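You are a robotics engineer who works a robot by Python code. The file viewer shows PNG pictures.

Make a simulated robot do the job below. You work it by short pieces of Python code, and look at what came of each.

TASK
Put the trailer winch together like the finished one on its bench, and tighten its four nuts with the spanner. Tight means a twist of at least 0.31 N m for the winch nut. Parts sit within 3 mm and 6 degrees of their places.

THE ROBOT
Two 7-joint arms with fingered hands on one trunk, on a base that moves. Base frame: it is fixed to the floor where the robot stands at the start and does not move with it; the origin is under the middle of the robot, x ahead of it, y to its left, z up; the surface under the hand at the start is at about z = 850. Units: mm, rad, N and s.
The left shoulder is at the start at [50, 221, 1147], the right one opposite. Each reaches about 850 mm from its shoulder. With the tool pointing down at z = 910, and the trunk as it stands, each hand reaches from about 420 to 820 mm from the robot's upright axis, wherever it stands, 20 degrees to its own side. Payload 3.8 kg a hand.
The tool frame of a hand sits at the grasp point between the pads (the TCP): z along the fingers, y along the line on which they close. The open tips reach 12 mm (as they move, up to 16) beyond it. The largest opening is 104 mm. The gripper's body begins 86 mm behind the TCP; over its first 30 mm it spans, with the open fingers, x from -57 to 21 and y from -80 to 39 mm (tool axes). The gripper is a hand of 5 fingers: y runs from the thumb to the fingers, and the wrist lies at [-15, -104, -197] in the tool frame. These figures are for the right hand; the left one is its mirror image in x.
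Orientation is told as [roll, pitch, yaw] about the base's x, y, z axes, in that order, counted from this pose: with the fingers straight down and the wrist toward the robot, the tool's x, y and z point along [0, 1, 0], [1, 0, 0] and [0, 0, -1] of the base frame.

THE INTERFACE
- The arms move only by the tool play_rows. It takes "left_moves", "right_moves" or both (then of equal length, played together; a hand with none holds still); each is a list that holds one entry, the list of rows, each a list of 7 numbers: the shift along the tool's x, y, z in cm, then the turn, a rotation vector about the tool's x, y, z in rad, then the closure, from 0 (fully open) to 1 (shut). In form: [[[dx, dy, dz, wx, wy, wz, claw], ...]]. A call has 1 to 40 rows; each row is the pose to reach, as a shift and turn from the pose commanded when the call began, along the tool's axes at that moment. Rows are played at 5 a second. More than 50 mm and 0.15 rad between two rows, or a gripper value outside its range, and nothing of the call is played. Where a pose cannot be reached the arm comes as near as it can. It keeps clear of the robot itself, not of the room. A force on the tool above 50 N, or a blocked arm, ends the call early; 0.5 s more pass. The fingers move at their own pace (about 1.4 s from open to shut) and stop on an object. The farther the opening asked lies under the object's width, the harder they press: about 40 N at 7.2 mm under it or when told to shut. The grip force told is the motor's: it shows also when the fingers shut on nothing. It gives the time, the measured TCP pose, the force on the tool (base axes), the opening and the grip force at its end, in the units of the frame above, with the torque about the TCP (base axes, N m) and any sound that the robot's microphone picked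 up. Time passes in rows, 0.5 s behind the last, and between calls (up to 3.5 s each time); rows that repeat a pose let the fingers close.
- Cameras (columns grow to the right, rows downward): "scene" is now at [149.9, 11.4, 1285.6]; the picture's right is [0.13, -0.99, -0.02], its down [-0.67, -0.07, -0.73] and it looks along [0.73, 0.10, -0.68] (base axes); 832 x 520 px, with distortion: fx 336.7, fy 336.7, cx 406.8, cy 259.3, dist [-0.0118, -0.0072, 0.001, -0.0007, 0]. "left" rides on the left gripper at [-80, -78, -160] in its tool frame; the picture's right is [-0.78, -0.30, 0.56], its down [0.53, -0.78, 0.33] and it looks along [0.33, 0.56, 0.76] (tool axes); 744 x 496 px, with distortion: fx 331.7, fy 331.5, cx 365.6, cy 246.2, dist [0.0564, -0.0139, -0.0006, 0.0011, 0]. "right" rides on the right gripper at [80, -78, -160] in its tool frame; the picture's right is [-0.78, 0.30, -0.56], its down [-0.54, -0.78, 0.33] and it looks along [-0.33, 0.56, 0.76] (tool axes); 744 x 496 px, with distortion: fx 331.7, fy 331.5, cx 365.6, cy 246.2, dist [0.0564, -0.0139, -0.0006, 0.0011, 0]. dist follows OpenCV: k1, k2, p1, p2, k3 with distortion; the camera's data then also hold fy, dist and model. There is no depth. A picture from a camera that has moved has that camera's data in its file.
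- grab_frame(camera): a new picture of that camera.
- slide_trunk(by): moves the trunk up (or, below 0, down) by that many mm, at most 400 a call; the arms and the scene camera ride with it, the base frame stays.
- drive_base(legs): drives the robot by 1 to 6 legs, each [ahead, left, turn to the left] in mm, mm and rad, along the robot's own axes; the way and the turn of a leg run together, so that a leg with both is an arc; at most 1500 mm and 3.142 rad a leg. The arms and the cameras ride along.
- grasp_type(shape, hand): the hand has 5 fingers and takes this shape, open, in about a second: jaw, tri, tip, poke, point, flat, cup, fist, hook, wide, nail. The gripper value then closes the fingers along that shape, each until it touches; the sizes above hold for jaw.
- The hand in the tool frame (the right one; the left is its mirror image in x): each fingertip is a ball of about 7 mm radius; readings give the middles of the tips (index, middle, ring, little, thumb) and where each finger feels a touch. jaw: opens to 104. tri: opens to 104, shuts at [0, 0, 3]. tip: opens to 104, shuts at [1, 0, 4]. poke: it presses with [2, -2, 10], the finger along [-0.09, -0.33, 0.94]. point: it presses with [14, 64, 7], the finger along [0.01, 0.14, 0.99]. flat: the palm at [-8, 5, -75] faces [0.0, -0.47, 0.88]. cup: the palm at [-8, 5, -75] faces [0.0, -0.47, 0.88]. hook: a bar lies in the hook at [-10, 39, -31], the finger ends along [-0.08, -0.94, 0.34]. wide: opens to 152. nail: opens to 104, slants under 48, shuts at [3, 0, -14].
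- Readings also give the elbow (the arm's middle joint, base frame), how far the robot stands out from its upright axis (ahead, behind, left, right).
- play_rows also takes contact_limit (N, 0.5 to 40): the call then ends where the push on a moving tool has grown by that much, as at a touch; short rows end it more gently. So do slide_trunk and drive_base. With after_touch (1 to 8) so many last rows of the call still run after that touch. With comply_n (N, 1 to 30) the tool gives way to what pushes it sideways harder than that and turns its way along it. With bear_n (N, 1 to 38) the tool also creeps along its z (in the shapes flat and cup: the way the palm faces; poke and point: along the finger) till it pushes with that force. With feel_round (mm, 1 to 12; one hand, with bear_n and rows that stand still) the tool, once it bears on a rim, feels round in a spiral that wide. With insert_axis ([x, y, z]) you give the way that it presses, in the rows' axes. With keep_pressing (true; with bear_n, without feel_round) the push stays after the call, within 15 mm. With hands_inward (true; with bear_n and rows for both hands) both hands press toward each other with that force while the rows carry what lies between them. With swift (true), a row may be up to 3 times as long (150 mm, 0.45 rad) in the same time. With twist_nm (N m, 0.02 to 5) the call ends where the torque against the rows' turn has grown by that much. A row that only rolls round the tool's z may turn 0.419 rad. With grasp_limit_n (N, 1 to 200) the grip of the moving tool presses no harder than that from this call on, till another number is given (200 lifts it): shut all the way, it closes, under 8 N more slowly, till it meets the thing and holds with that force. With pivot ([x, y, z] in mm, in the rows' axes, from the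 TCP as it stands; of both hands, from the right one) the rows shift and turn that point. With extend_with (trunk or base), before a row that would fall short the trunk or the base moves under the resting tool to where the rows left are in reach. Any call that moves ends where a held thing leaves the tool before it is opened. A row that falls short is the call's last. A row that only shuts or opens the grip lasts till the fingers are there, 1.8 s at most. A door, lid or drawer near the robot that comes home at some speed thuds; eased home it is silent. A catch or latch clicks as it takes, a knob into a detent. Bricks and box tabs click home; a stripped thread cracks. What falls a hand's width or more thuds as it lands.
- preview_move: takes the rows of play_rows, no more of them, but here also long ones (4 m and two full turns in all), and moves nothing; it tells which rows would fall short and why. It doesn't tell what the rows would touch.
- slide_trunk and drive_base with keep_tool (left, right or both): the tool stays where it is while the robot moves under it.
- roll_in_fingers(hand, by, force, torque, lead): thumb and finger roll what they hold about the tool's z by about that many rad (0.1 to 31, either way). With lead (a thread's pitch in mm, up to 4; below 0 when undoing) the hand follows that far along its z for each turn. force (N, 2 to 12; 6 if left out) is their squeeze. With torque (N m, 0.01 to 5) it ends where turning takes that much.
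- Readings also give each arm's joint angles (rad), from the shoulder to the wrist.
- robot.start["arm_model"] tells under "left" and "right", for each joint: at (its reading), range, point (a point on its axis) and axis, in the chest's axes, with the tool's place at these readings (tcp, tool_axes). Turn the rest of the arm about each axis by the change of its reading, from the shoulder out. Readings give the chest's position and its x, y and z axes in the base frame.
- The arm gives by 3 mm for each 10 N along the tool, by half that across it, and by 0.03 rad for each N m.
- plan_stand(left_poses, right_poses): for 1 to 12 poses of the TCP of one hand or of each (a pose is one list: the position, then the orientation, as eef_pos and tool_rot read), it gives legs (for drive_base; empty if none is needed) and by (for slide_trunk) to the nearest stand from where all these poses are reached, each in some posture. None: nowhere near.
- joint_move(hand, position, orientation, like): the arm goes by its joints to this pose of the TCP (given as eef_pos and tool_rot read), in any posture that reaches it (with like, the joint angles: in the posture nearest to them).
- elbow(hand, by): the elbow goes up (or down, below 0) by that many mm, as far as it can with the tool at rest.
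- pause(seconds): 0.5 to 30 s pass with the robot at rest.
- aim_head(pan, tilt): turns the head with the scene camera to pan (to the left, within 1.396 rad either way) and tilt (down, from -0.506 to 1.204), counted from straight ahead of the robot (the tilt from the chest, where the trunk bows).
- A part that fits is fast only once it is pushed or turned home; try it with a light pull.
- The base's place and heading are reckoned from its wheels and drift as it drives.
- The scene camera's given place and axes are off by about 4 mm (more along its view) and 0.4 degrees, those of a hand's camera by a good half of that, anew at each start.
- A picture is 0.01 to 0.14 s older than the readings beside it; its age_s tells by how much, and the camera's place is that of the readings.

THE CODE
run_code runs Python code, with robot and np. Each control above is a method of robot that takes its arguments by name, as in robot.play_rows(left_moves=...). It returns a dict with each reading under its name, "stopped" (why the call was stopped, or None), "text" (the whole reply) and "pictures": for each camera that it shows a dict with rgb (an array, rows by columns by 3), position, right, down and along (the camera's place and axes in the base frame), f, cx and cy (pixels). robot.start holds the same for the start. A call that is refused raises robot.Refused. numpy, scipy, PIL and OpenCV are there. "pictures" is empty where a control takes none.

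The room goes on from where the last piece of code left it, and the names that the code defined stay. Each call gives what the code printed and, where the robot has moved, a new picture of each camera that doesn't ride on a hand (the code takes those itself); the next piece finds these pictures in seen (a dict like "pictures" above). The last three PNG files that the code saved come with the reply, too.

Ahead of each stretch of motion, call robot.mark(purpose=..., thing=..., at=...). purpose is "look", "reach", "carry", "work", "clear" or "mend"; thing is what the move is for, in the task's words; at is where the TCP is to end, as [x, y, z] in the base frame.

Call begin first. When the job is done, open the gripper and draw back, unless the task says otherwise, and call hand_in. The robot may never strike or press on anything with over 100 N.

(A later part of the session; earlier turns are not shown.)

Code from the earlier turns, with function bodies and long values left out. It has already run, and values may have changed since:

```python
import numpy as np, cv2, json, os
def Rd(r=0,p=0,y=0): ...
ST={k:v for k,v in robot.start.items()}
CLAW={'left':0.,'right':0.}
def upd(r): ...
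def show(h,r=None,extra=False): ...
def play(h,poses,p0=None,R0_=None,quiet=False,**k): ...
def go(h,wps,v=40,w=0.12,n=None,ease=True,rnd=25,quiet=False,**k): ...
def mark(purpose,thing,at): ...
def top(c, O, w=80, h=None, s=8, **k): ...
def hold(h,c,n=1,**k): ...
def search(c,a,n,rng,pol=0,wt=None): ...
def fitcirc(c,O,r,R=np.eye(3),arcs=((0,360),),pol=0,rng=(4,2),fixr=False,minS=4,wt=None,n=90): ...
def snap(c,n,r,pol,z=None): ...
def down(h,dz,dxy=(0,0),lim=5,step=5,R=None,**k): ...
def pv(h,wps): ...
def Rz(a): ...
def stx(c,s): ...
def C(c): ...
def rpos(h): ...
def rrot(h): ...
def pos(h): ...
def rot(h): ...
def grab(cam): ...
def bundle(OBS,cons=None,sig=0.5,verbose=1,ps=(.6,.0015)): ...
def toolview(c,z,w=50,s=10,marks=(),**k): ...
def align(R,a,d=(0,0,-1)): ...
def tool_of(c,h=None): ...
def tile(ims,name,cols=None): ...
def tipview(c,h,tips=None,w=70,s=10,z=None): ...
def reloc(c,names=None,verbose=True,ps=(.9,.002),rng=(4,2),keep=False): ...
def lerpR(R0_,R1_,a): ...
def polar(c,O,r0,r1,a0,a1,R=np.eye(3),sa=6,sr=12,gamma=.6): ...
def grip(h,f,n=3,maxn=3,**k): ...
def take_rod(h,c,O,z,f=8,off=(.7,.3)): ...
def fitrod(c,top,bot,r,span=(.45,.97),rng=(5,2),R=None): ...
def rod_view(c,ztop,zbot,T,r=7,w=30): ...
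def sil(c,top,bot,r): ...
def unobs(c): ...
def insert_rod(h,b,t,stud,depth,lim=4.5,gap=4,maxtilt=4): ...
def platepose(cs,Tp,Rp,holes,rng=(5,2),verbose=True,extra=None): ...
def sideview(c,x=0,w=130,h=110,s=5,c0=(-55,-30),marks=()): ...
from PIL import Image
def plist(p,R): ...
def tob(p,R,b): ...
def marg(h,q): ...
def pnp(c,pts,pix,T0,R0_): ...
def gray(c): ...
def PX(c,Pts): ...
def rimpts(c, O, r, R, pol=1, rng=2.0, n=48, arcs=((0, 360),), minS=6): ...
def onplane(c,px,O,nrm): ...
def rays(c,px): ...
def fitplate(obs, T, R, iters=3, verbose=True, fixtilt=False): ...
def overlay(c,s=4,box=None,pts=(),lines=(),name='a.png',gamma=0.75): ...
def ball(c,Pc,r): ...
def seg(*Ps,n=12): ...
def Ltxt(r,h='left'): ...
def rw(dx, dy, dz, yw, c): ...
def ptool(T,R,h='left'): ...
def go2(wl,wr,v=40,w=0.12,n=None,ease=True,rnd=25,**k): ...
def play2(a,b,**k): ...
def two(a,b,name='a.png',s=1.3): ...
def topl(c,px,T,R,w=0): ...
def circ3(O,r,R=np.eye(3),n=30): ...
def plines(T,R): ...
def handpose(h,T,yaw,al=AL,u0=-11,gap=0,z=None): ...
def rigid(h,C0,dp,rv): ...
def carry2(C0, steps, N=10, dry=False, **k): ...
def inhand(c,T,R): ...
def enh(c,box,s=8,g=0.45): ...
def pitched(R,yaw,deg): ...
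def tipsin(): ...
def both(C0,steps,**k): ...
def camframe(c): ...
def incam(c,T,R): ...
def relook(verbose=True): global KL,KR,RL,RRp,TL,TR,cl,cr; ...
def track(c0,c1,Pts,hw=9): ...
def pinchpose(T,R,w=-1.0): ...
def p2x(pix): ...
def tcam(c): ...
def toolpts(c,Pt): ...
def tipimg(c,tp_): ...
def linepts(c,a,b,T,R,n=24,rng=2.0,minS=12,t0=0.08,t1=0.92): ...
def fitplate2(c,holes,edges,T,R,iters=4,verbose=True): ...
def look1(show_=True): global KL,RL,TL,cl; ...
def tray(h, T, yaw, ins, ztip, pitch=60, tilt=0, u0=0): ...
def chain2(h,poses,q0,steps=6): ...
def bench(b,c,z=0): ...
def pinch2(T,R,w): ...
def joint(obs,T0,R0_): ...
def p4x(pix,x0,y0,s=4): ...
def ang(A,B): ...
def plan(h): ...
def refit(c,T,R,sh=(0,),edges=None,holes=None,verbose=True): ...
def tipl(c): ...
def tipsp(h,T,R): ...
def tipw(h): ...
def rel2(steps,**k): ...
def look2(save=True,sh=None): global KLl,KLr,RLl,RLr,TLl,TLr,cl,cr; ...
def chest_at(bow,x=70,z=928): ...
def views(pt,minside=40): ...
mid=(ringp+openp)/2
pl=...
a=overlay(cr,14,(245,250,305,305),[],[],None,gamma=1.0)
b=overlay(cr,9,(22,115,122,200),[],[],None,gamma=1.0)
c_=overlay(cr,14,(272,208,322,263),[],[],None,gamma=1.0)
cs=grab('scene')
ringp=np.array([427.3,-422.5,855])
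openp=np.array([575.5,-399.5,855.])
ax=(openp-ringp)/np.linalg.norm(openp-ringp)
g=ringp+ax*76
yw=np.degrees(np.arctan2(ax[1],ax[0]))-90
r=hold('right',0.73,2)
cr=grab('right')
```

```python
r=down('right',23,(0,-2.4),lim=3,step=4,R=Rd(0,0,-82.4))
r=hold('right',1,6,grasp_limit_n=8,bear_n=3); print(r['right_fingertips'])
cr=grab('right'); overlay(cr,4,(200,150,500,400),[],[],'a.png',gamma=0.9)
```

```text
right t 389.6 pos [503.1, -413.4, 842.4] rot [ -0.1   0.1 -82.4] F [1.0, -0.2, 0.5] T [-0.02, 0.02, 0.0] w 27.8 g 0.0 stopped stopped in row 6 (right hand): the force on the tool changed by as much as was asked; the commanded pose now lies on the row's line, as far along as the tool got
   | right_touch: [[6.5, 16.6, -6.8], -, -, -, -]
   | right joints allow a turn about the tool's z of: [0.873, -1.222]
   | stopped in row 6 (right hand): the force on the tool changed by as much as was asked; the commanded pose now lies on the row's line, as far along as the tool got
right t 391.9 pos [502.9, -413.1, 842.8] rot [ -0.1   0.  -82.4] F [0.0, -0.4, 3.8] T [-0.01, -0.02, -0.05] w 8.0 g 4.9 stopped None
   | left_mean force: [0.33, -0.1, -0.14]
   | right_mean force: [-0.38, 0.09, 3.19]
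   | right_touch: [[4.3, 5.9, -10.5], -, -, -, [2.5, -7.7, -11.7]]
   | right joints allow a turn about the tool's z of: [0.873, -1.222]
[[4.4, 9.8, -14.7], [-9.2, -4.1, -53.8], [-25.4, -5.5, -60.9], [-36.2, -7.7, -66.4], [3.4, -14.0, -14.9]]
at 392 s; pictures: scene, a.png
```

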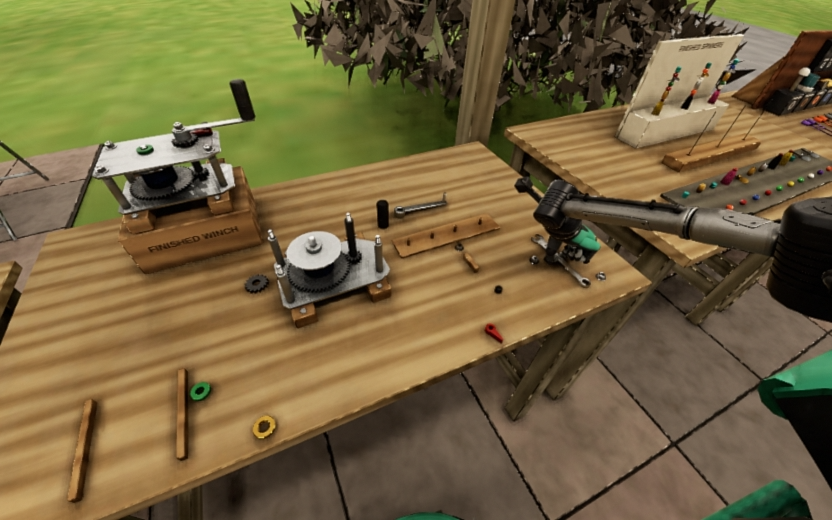

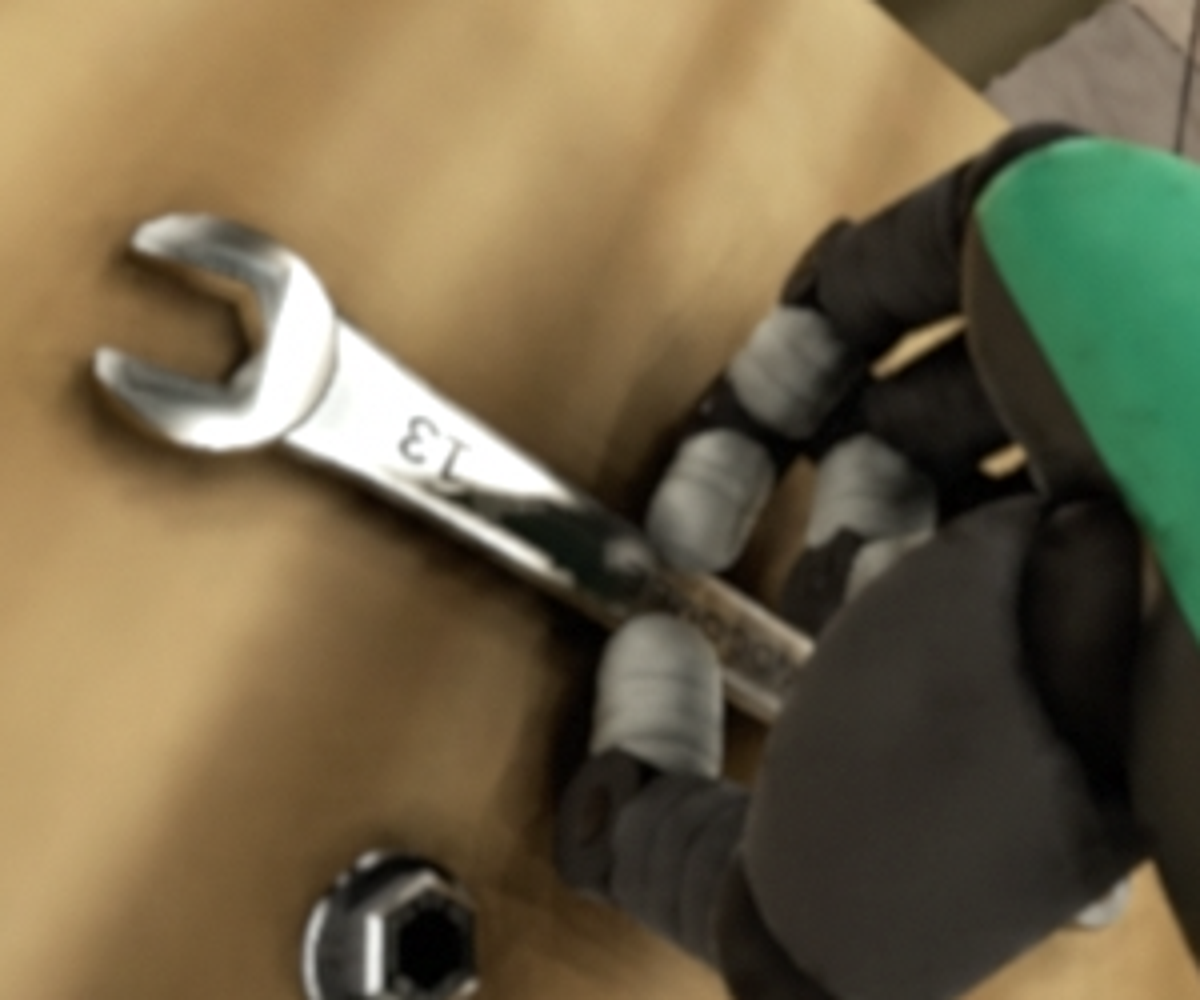

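```python
p=pos('right');R=rot('right')
r=play('right',[(p+[0,0,z],R,1) for z in (0,0,2,5,9,14,20,25,25)]); print(r['right_fingertips'])
cr=grab('right'); overlay(cr,4,(200,150,500,400),[],[],'a.png',gamma=0.9)
cs=grab('scene'); overlay(cs,7,(500,200,640,320),[],[],'b.png',gamma=0.9)
```

```text
right t 395.9 pos [502.6, -412.6, 866.9] rot [  0.1   0.1 -82.3] F [-0.2, 0.5, -0.1] T [0.0, -0.01, 0.02] w 5.8 g 4.7 stopped None
   | right_touch: [[2.9, 3.7, -9.7], -, -, -, [3.0, -8.7, -7.7]]
   | right joints allow a turn about the tool's z of: [1.047, -1.222]
[[3.4, 9.3, -13.1], [-9.7, -3.7, -54.3], [-25.2, -5.3, -62.4], [-36.8, -7.3, -67.8], [3.2, -14.1, -14.2]]
at 396 s; pictures: scene, a.png, b.png
```

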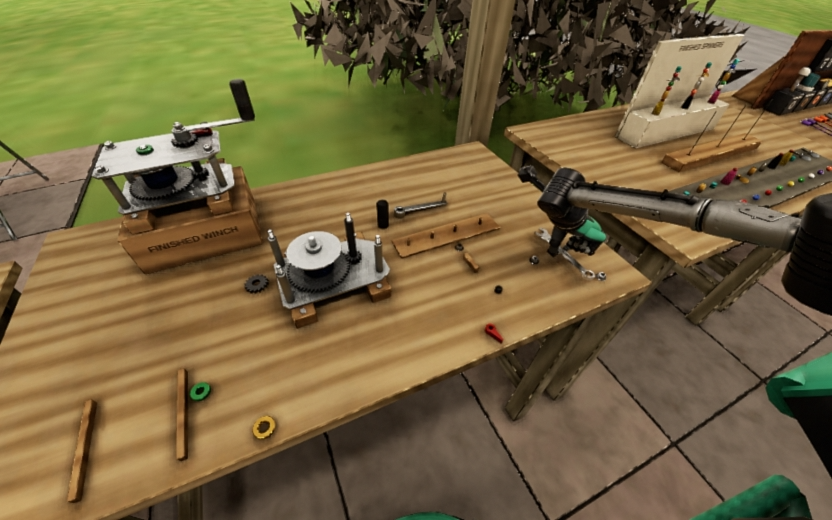

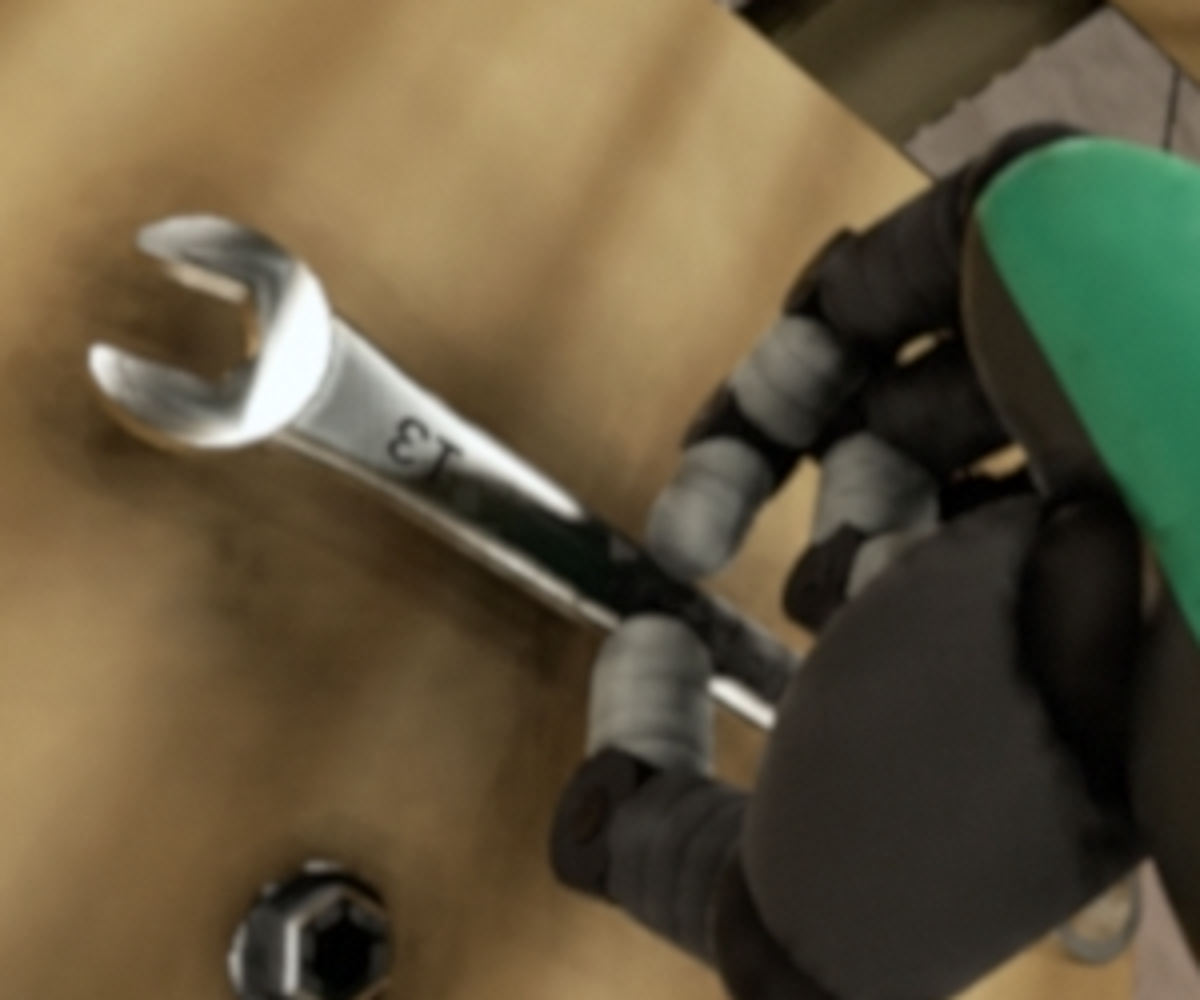

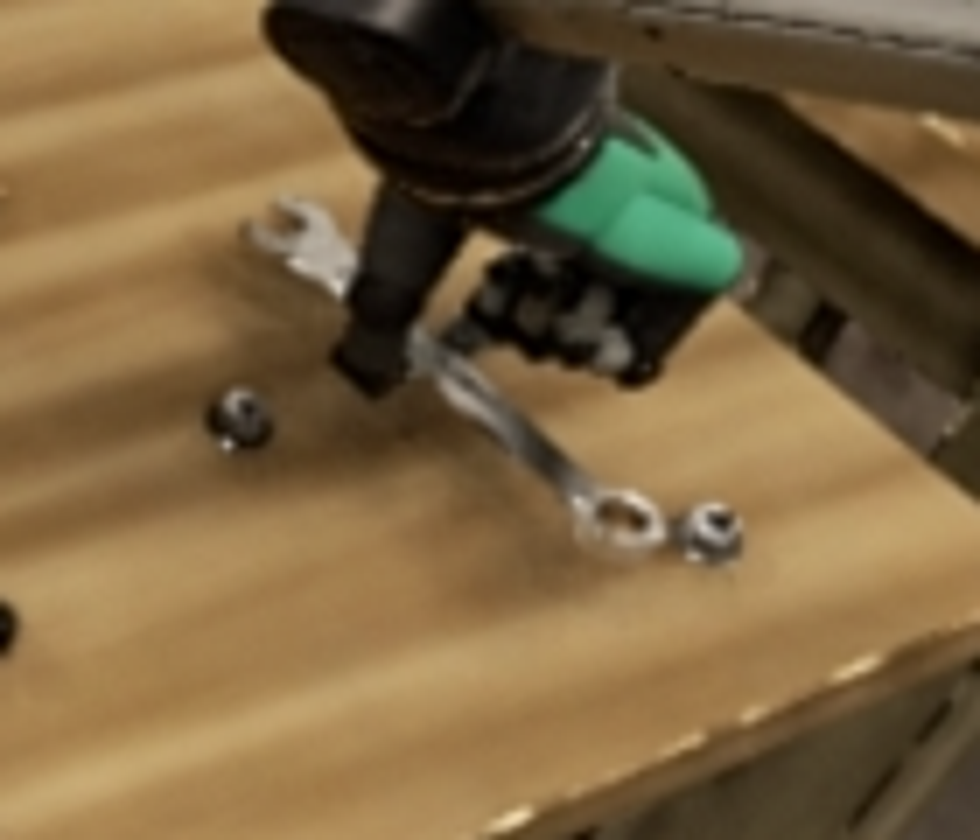

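```python
upd(robot.grasp_type(shape='tri',hand='left')); CLAW['left']=0
upd(robot.aim_head(pan=-0.15,tilt=0.8))
pR=np.array([415,-30,925.]); RR=Rd(0,0,0)
pL=np.array([415,-30+3+53+55,925+10.]); RLh=Rd(0,90,90)
mark('mend','spanner',pR)
wr=[(pos('right')+[-8,12,30],None,1),(np.array([440,-220,920.]),Rd(0,0,-40),1),(pR,RR,1)]
wl=[(np.array([330,430,1000.]),Rd(0,60,85),0.3),(pL+[0,80,10],RLh,0.62),(pL,RLh,0.62)]
print(go2(wl,wr,v=28,w=0.1,dry=True).split('\n')[:1])
out=chain2('left',[(pos('left'),rot('left'))]+[w[:2] for w in wl]+[(pL-[0,55,0],RLh)],np.array(ST['left_joint angles']))
for e,q in out: print(round(e,1),q.round(2),round(marg('left',q),2))
r=go2(wl,wr,v=28,w=0.1)
cl=grab('left'); cr=grab('right'); cs=grab('scene')
overlay(cl,2,None,[],[],'a.png',gamma=0.9); overlay(cr,2,None,[],[],'b.png',gamma=0.9); overlay(cs,4,(280,220,580,440),[],[],'c.png',gamma=0.9)
print(ST['left_fingertips'],ST['right_fingertips'])
```

```text
['every row is in reach']
0.0 [ 1.37  2.34 -1.57  2.3   1.63 -1.35  1.17] 0.21
0.0 [ 1.41  1.72 -1.55  2.01  1.93 -1.33  1.69] 0.51
0.0 [ 1.17  1.07 -1.6   1.83  2.22 -0.71  1.78] 0.64
0.0 [ 1.22  0.87 -1.68  1.8   2.09 -0.57  1.98] 0.71
0.0 [ 1.26  0.71 -1.74  1.76  2.   -0.49  2.14] 0.75
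left t 407.6 pos [413.9, 81.8, 934.8] rot [ 26.4  89.7 116.4] F [0.2, -0.6, 0.6] T [0.01, -0.02, -0.01] w 40.0 g 0.0 stopped None
   | right_touch: [[3.3, 1.7, -11.0], -, -, -, [3.2, -11.0, -6.6]]
   | left joints allow a turn about the tool's z of: [6.283, -1.92]
   | right joints allow a turn about the tool's z of: [1.745, -4.014]
right t 407.6 pos [415.3, -28.4, 924.3] rot [ 0.1 -0.2 -0.2] F [0.8, 0.1, 0.0] T [-0.01, 0.01, -0.01] w 5.1 g 8.0 stopped None
   | right_touch: [[3.3, 1.7, -11.0], -, -, -, [3.2, -11.0, -6.6]]
   | left joints allow a turn about the tool's z of: [6.283, -1.92]
   | right joints allow a turn about the tool's z of: [1.745, -4.014]
[[-9.4, 27.0, 4.3], [9.1, 27.0, 4.0], [24.9, -6.1, -54.8], [35.6, -9.1, -61.3], [0.2, -28.2, 3.0]] [[4.7, 6.6, -15.0], [-8.4, -1.8, -58.4], [-24.9, -3.7, -65.3], [-37.6, -5.0, -69.7], [2.4, -14.1, -14.4]]
at 408 s; pictures: scene, a.png, b.png, c.png
```

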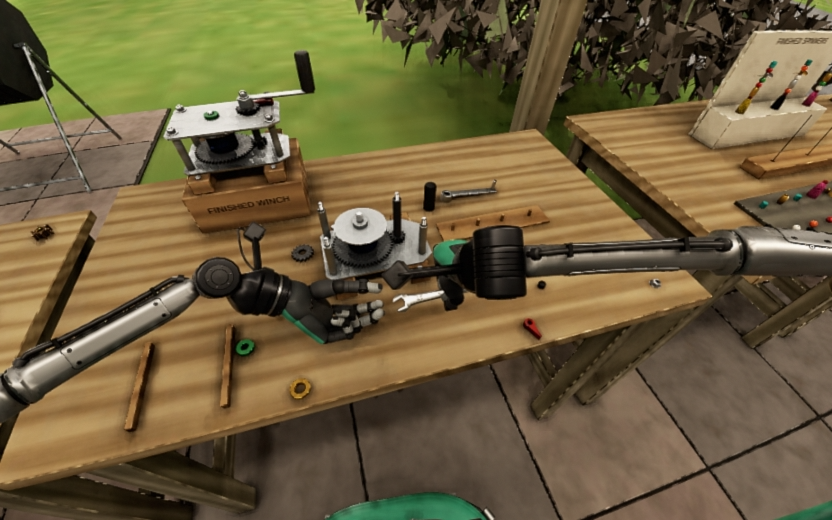

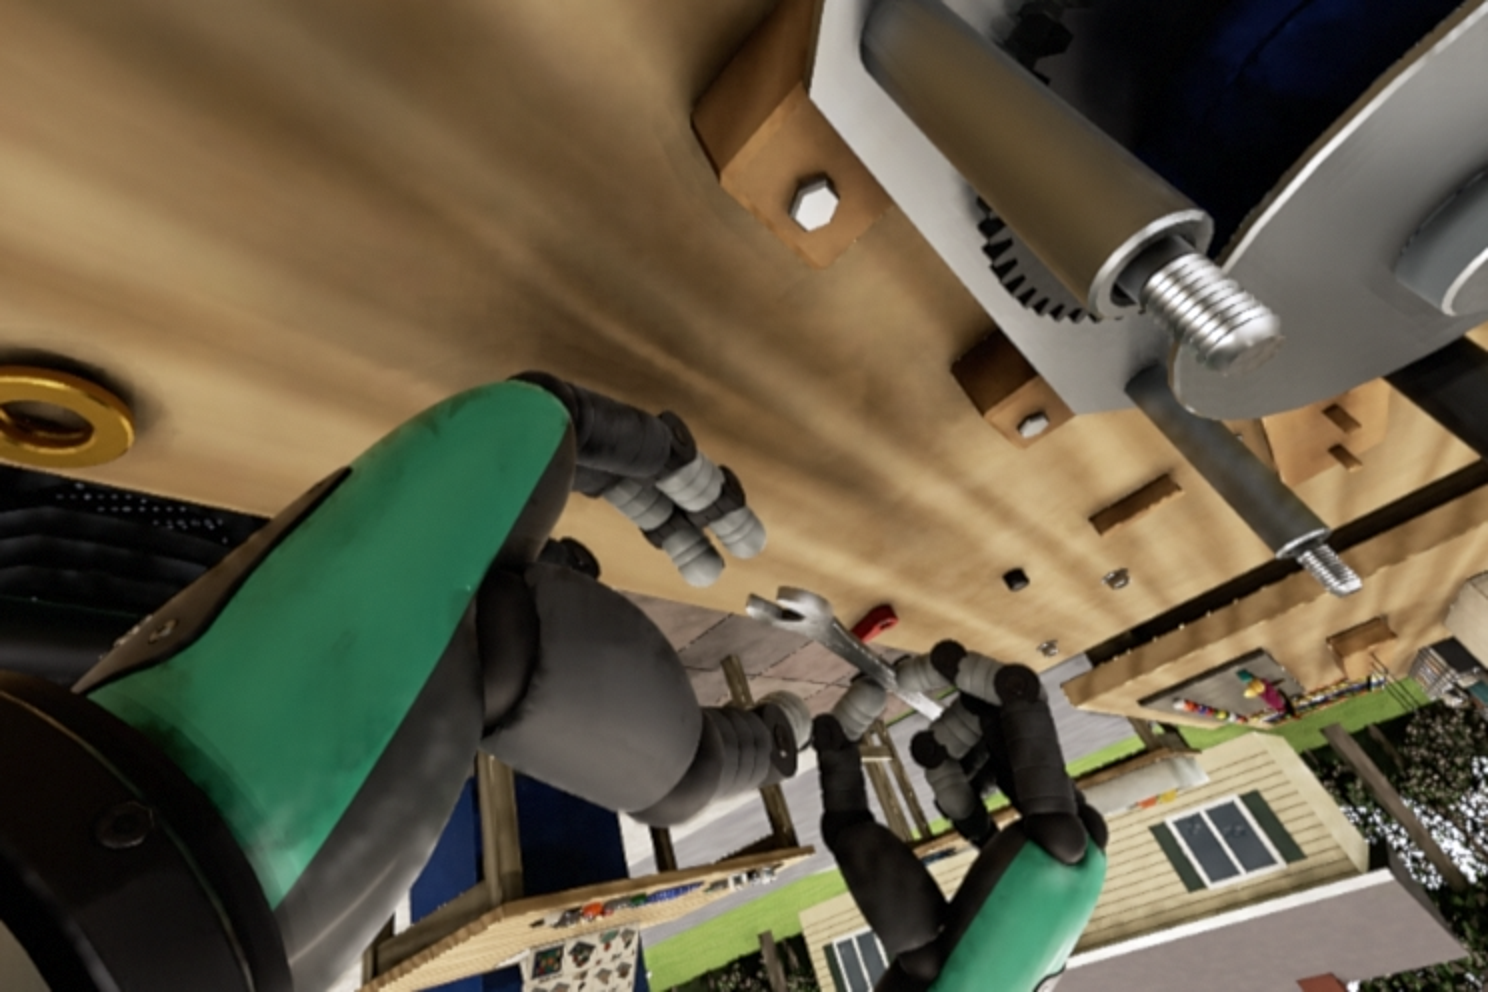

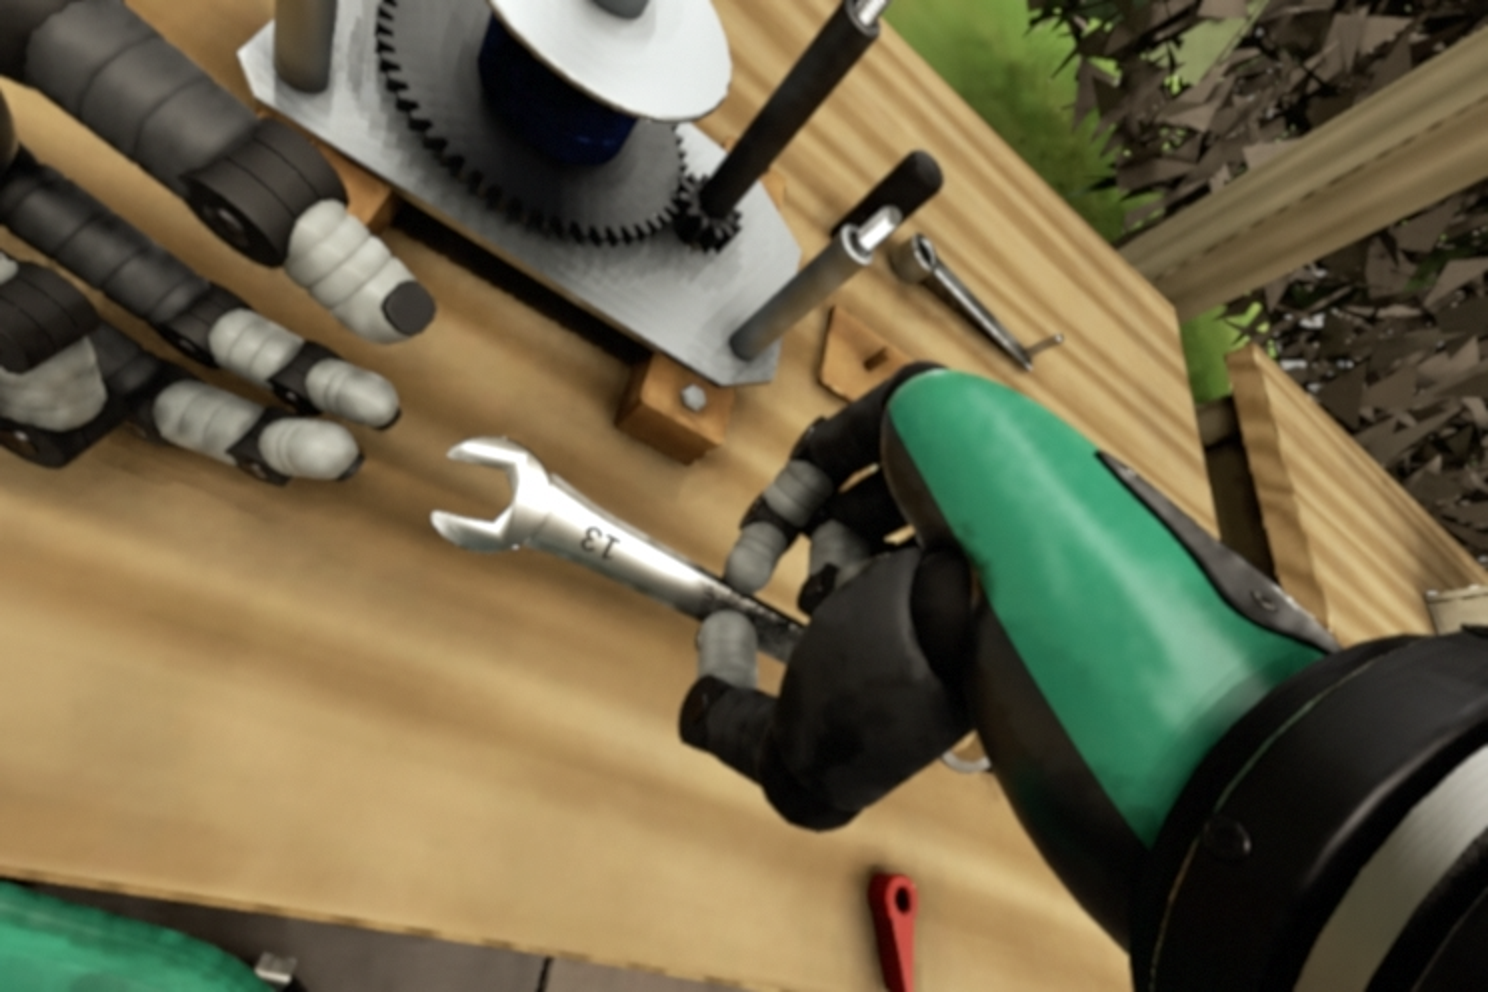

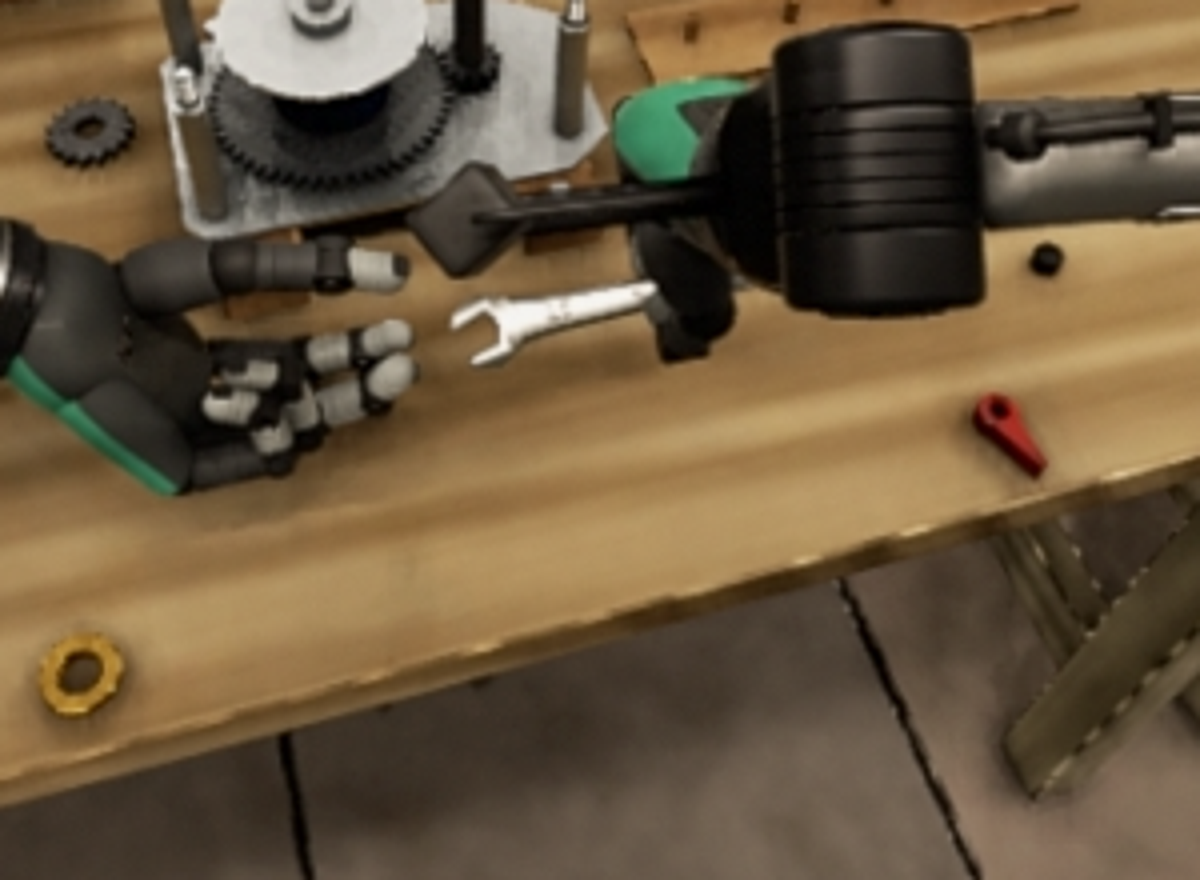

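```python
def tri3(obs):
    A=np.zeros((3,3));b=np.zeros(3);L=[]
    for c,q in obs:
        o,D=rays(c,np.array([q],float)); d=D[0]/np.linalg.norm(D[0]); M=np.eye(3)-np.outer(d,d); A+=M; b+=M@o; L.append((M,o))
    X=np.linalg.solve(A,b); return X,[round(float(np.linalg.norm(M@(X-o))),1) for M,o in L]
ob={'far':((449,457),(782,590),(453,322)),'near':((432,515),(750,600),(474,363)),'neckfar':((556,477),None,(514,299)),'necknear':((524,547),None,(520,342))}
F3={}
for k,(a,b,c_) in ob.items():
    o=[(cr,p2x([a])[0]),(cs,p4x([c_],280,220)[0])]+([(cl,p2x([b])[0])] if b else [])
    F3[k],e=tri3(o); print(k,F3[k].round(1),e, tri3([o[0],o[-1]])[0].round(1))
print(tipw('right')[[0,4]].round(1),tipw('left')[[0,1,4]].round(1))
a=overlay(cl,8,(355,280,485,385),[],[(ball(cl,t,6),(0,255,255)) for t in tipw('right')[[0,4]]],'a.png',gamma=0.9)
a=overlay(cr,5,(130,130,420,350),[],[(ball(cr,t,6),(0,255,255)) for t in tipw('left')[[0,1,4]]],'b.png',gamma=0.9)
```

```text
far [415.7  56.4 920.4] [1.7, 2.7, 1.1] [416.4  55.4 921.1]
near [400.9  51.  914.2] [3.1, 3.9, 1.3] [402.6  51.2 916.2]
neckfar [454.9  25.1 872.2] [1.0, 1.0] [454.9  25.1 872.2]
necknear [415.8  27.5 896.4] [2.4, 2.4] [415.8  27.5 896.4]
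[[421.8 -24.3 939.3]
 [401.1 -26.5 938.7]] [[423.3  77.  907.8]
 [404.8  77.4 907.8]
 [413.8  78.1 963. ]]
at 408 s; pictures: a.png, b.png
```

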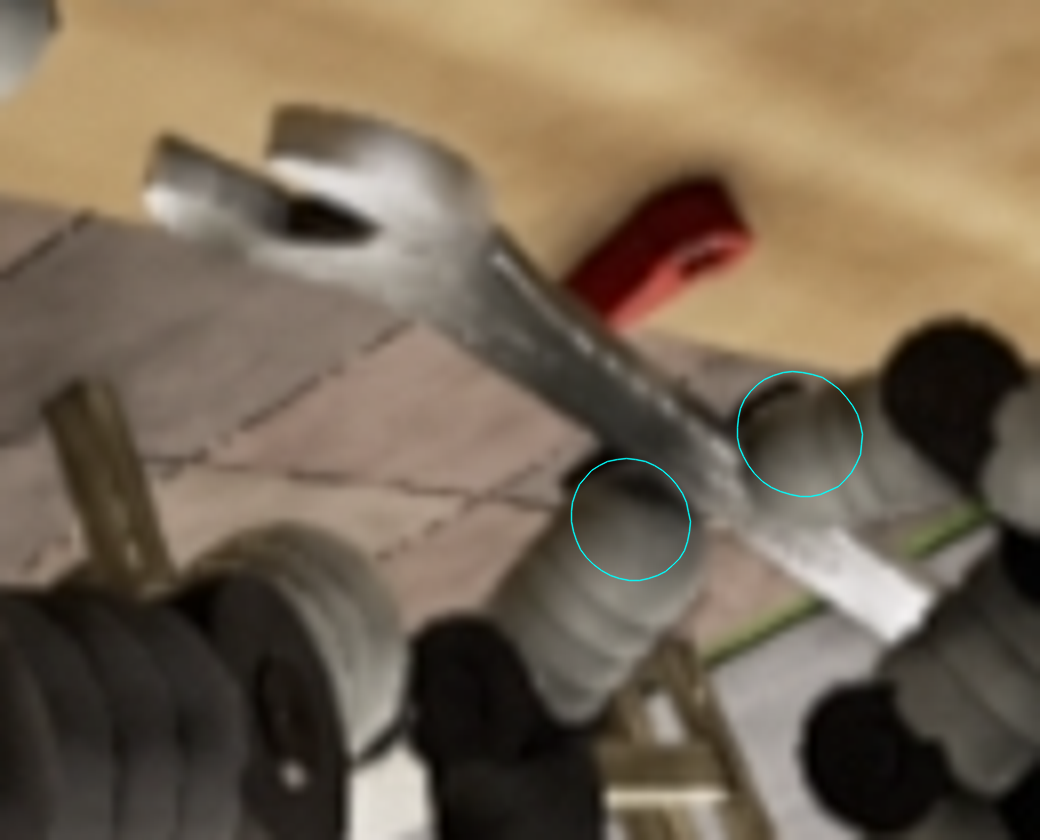

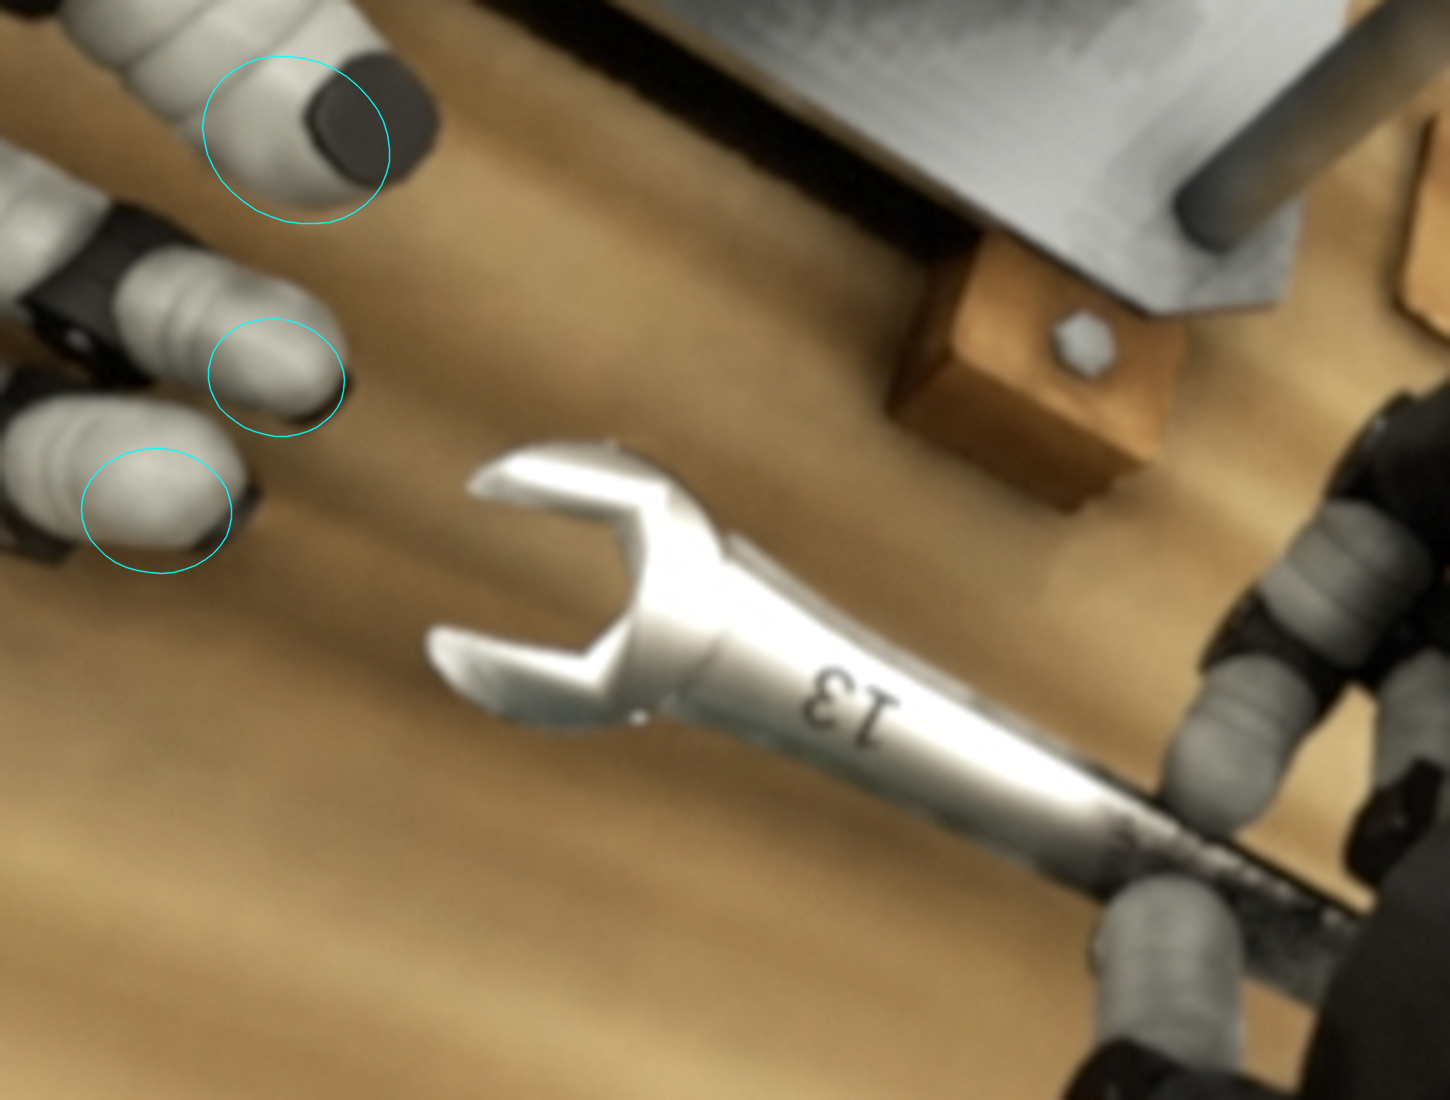

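```python
ob={'far':((470,488),(272,160)),'near':((432,637),(148,195)),'neckfar':((733,543),(497,255)),'necknear':((668,708),(420,315)),'pinch':((1200,850),(715,490))}
for k,(a,b) in ob.items():
    a2=(a[0]-12,a[1]+25)
    F3[k],e=tri3([(cr,p4x([a2],130,130,5)[0]),(cl,p4x([b],355,280,8)[0])]); print(k,F3[k].round(1),e)
neck=(F3['neckfar']+F3['necknear'])/2; a_=F3['pinch']-neck; a_/=np.linalg.norm(a_)
c1=F3['far']-F3['near']; c2=F3['neckfar']-F3['necknear']
for c_ in(c1,c2):
    c_=c_-a_*(c_@a_); print(np.linalg.norm(c_).round(1),(c_/np.linalg.norm(c_)).round(2))
print(neck,a_)
```

```text
far [413.2  55.2 922.9] [0.0, 0.0]
near [399.7  50.7 917.8] [0.5, 0.5]
neckfar [419.5  31.9 930.1] [0.3, 0.3]
necknear [405.4  27.1 927.4] [3.9, 3.9]
pinch [411.5 -24.2 940.6] [0.1, 0.1]
14.7 [0.91 0.07 0.4 ]
14.6 [0.97 0.04 0.25]
[412.45  29.47 928.74] [-0.02 -0.98  0.22]
at 408 s; pictures: none, as the robot has not moved
```

```python
a_=np.array([-0.02,-0.976,0.22]); a_/=np.linalg.norm(a_); c_=np.array([0.95,0.05,0.30]); n_=np.cross(a_,c_); n_/=np.linalg.norm(n_)
Rk=np.array([np.cross(-n_,a_),-n_,a_]).T
pk=neck+a_*5.5-n_*2-a_*3.5+Rk@np.array([0.5,0.8,0])
print(pk); print(pv('left',[(pk-a_*42,Rk),(pk,Rk)]))
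r=go('left',[(pk-a_*42,Rk,0.68),(pk,Rk,0.75)],v=14,w=0.1,rnd=8)
cl=grab('left'); cr=grab('right')
overlay(cl,8,(320,250,450,370),[],[(ball(cl,t,6),(0,255,255)) for t in tipw('left')[[0,1,4]]],'a.png',gamma=0.9)
overlay(cr,5,(130,130,420,350),[],[(ball(cr,t,6),(0,255,255)) for t in tipw('left')[[0,1,4]]],'b.png',gamma=0.9)
print(ST['left_fingertips'])
```

```text
[412.78  26.89 926.43]
every row is in reach
left t 409.9 pos [413.4, 27.8, 925.8] rot [-126.2   67.8  -35.2] F [-0.3, 0.3, 0.1] T [0.01, -0.01, 0.01] w 25.5 g 0.1 stopped None
   | right_touch: [[3.9, 3.7, -11.4], -, -, -, [2.0, -9.3, -6.6]]
   | left joints allow a turn about the tool's z of: [1.571, -1.92]
[[-8.9, 21.1, 4.2], [9.2, 19.2, 4.2], [24.9, -6.1, -54.8], [36.1, -7.9, -61.3], [-0.4, -21.5, 3.6]]
at 410 s; pictures: scene, a.png, b.png
```

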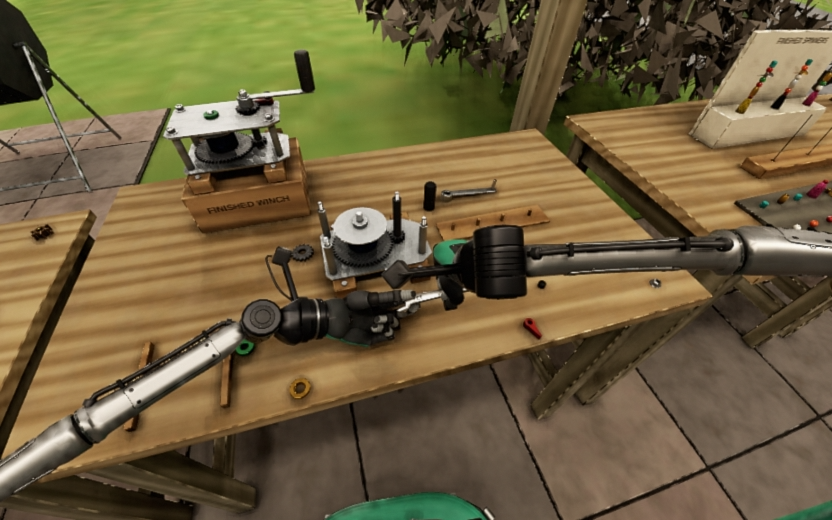

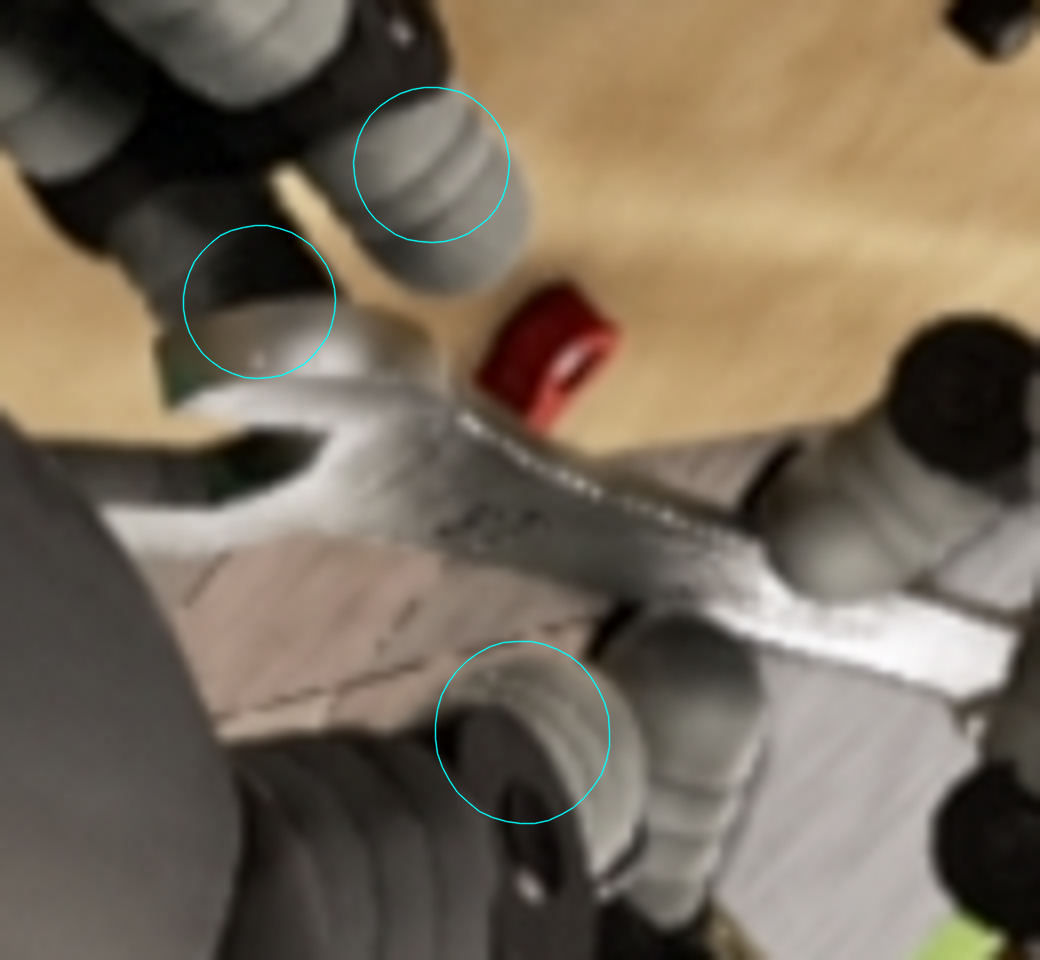

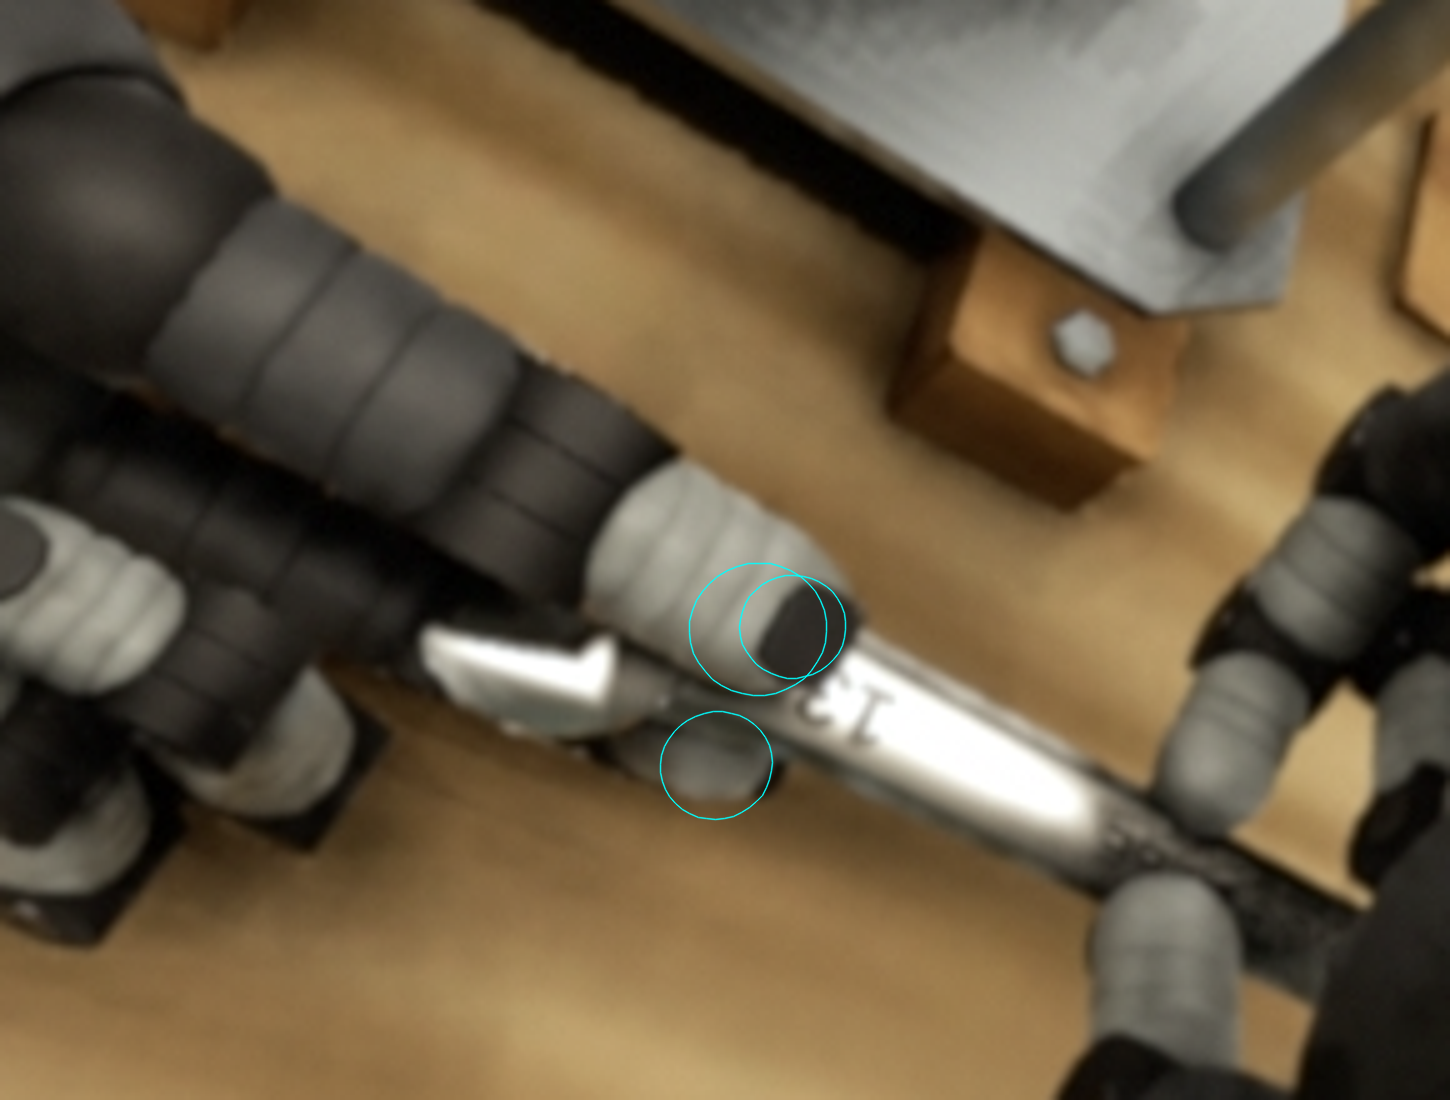

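```python
r=grip('left',12,n=4)
cl=grab('left'); cr=grab('right')
overlay(cl,8,(320,250,450,370),[],[],'a.png',gamma=0.9)
overlay(cr,5,(130,130,420,350),[],[],'b.png',gamma=0.9)
show('right',None,True)
```

```text
left t 412.0 pos [413.7, 27.8, 925.8] rot [-125.9   67.8  -35. ] F [0.7, -0.4, -0.4] T [0.06, 0.04, 0.03] w 0.0 g 12.3 stopped None
   | left_mean force: [0.28, -0.32, -0.18]
   | left_touch: [[-7.1, 1.0, 5.5], [8.6, 2.7, 4.4], -, -, [0.3, -3.1, 1.7]]
   | right_mean force: [-0.25, 0.07, -0.49]
   | right_touch: [[4.0, 3.0, -11.9], -, -, -, [1.9, -9.4, -6.0]]
   | left joints allow a turn about the tool's z of: [1.571, -1.92]
   tips [[-9.6, 4.6, 4.6], [10.5, 7.0, 4.3], [25.6, -7.0, -62.3], [35.5, -6.4, -67.8], [0.2, -7.9, 3.6]] q [0.557, 0.668, -1.063, 1.731, 1.77, -0.538, 1.67]
right t 412.0 pos [415.1, -28.4, 924.4] rot [ 0.1 -0.2 -0.2] F [-1.5, 0.5, -1.3] T [0.01, -0.01, -0.02] w 4.9 g 7.5 stopped None
   | left_mean force: [0.28, -0.32, -0.18]
   | left_touch: [[-7.1, 1.0, 5.5], [8.6, 2.7, 4.4], -, -, [0.3, -3.1, 1.7]]
   | right_mean force: [-0.25, 0.07, -0.49]
   | right_touch: [[4.0, 3.0, -11.9], -, -, -, [1.9, -9.4, -6.0]]
   | left joints allow a turn about the tool's z of: [1.571, -1.92]
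   tips [[3.5, 8.3, -14.3], [-8.7, -2.1, -59.2], [-26.2, -4.4, -64.8], [-37.6, -5.0, -69.7], [4.4, -13.5, -14.2]] q [1.389, 0.974, -1.749, 2.25, 0.565, -1.264, 1.499]
at 412 s; pictures: scene, a.png, b.png
```

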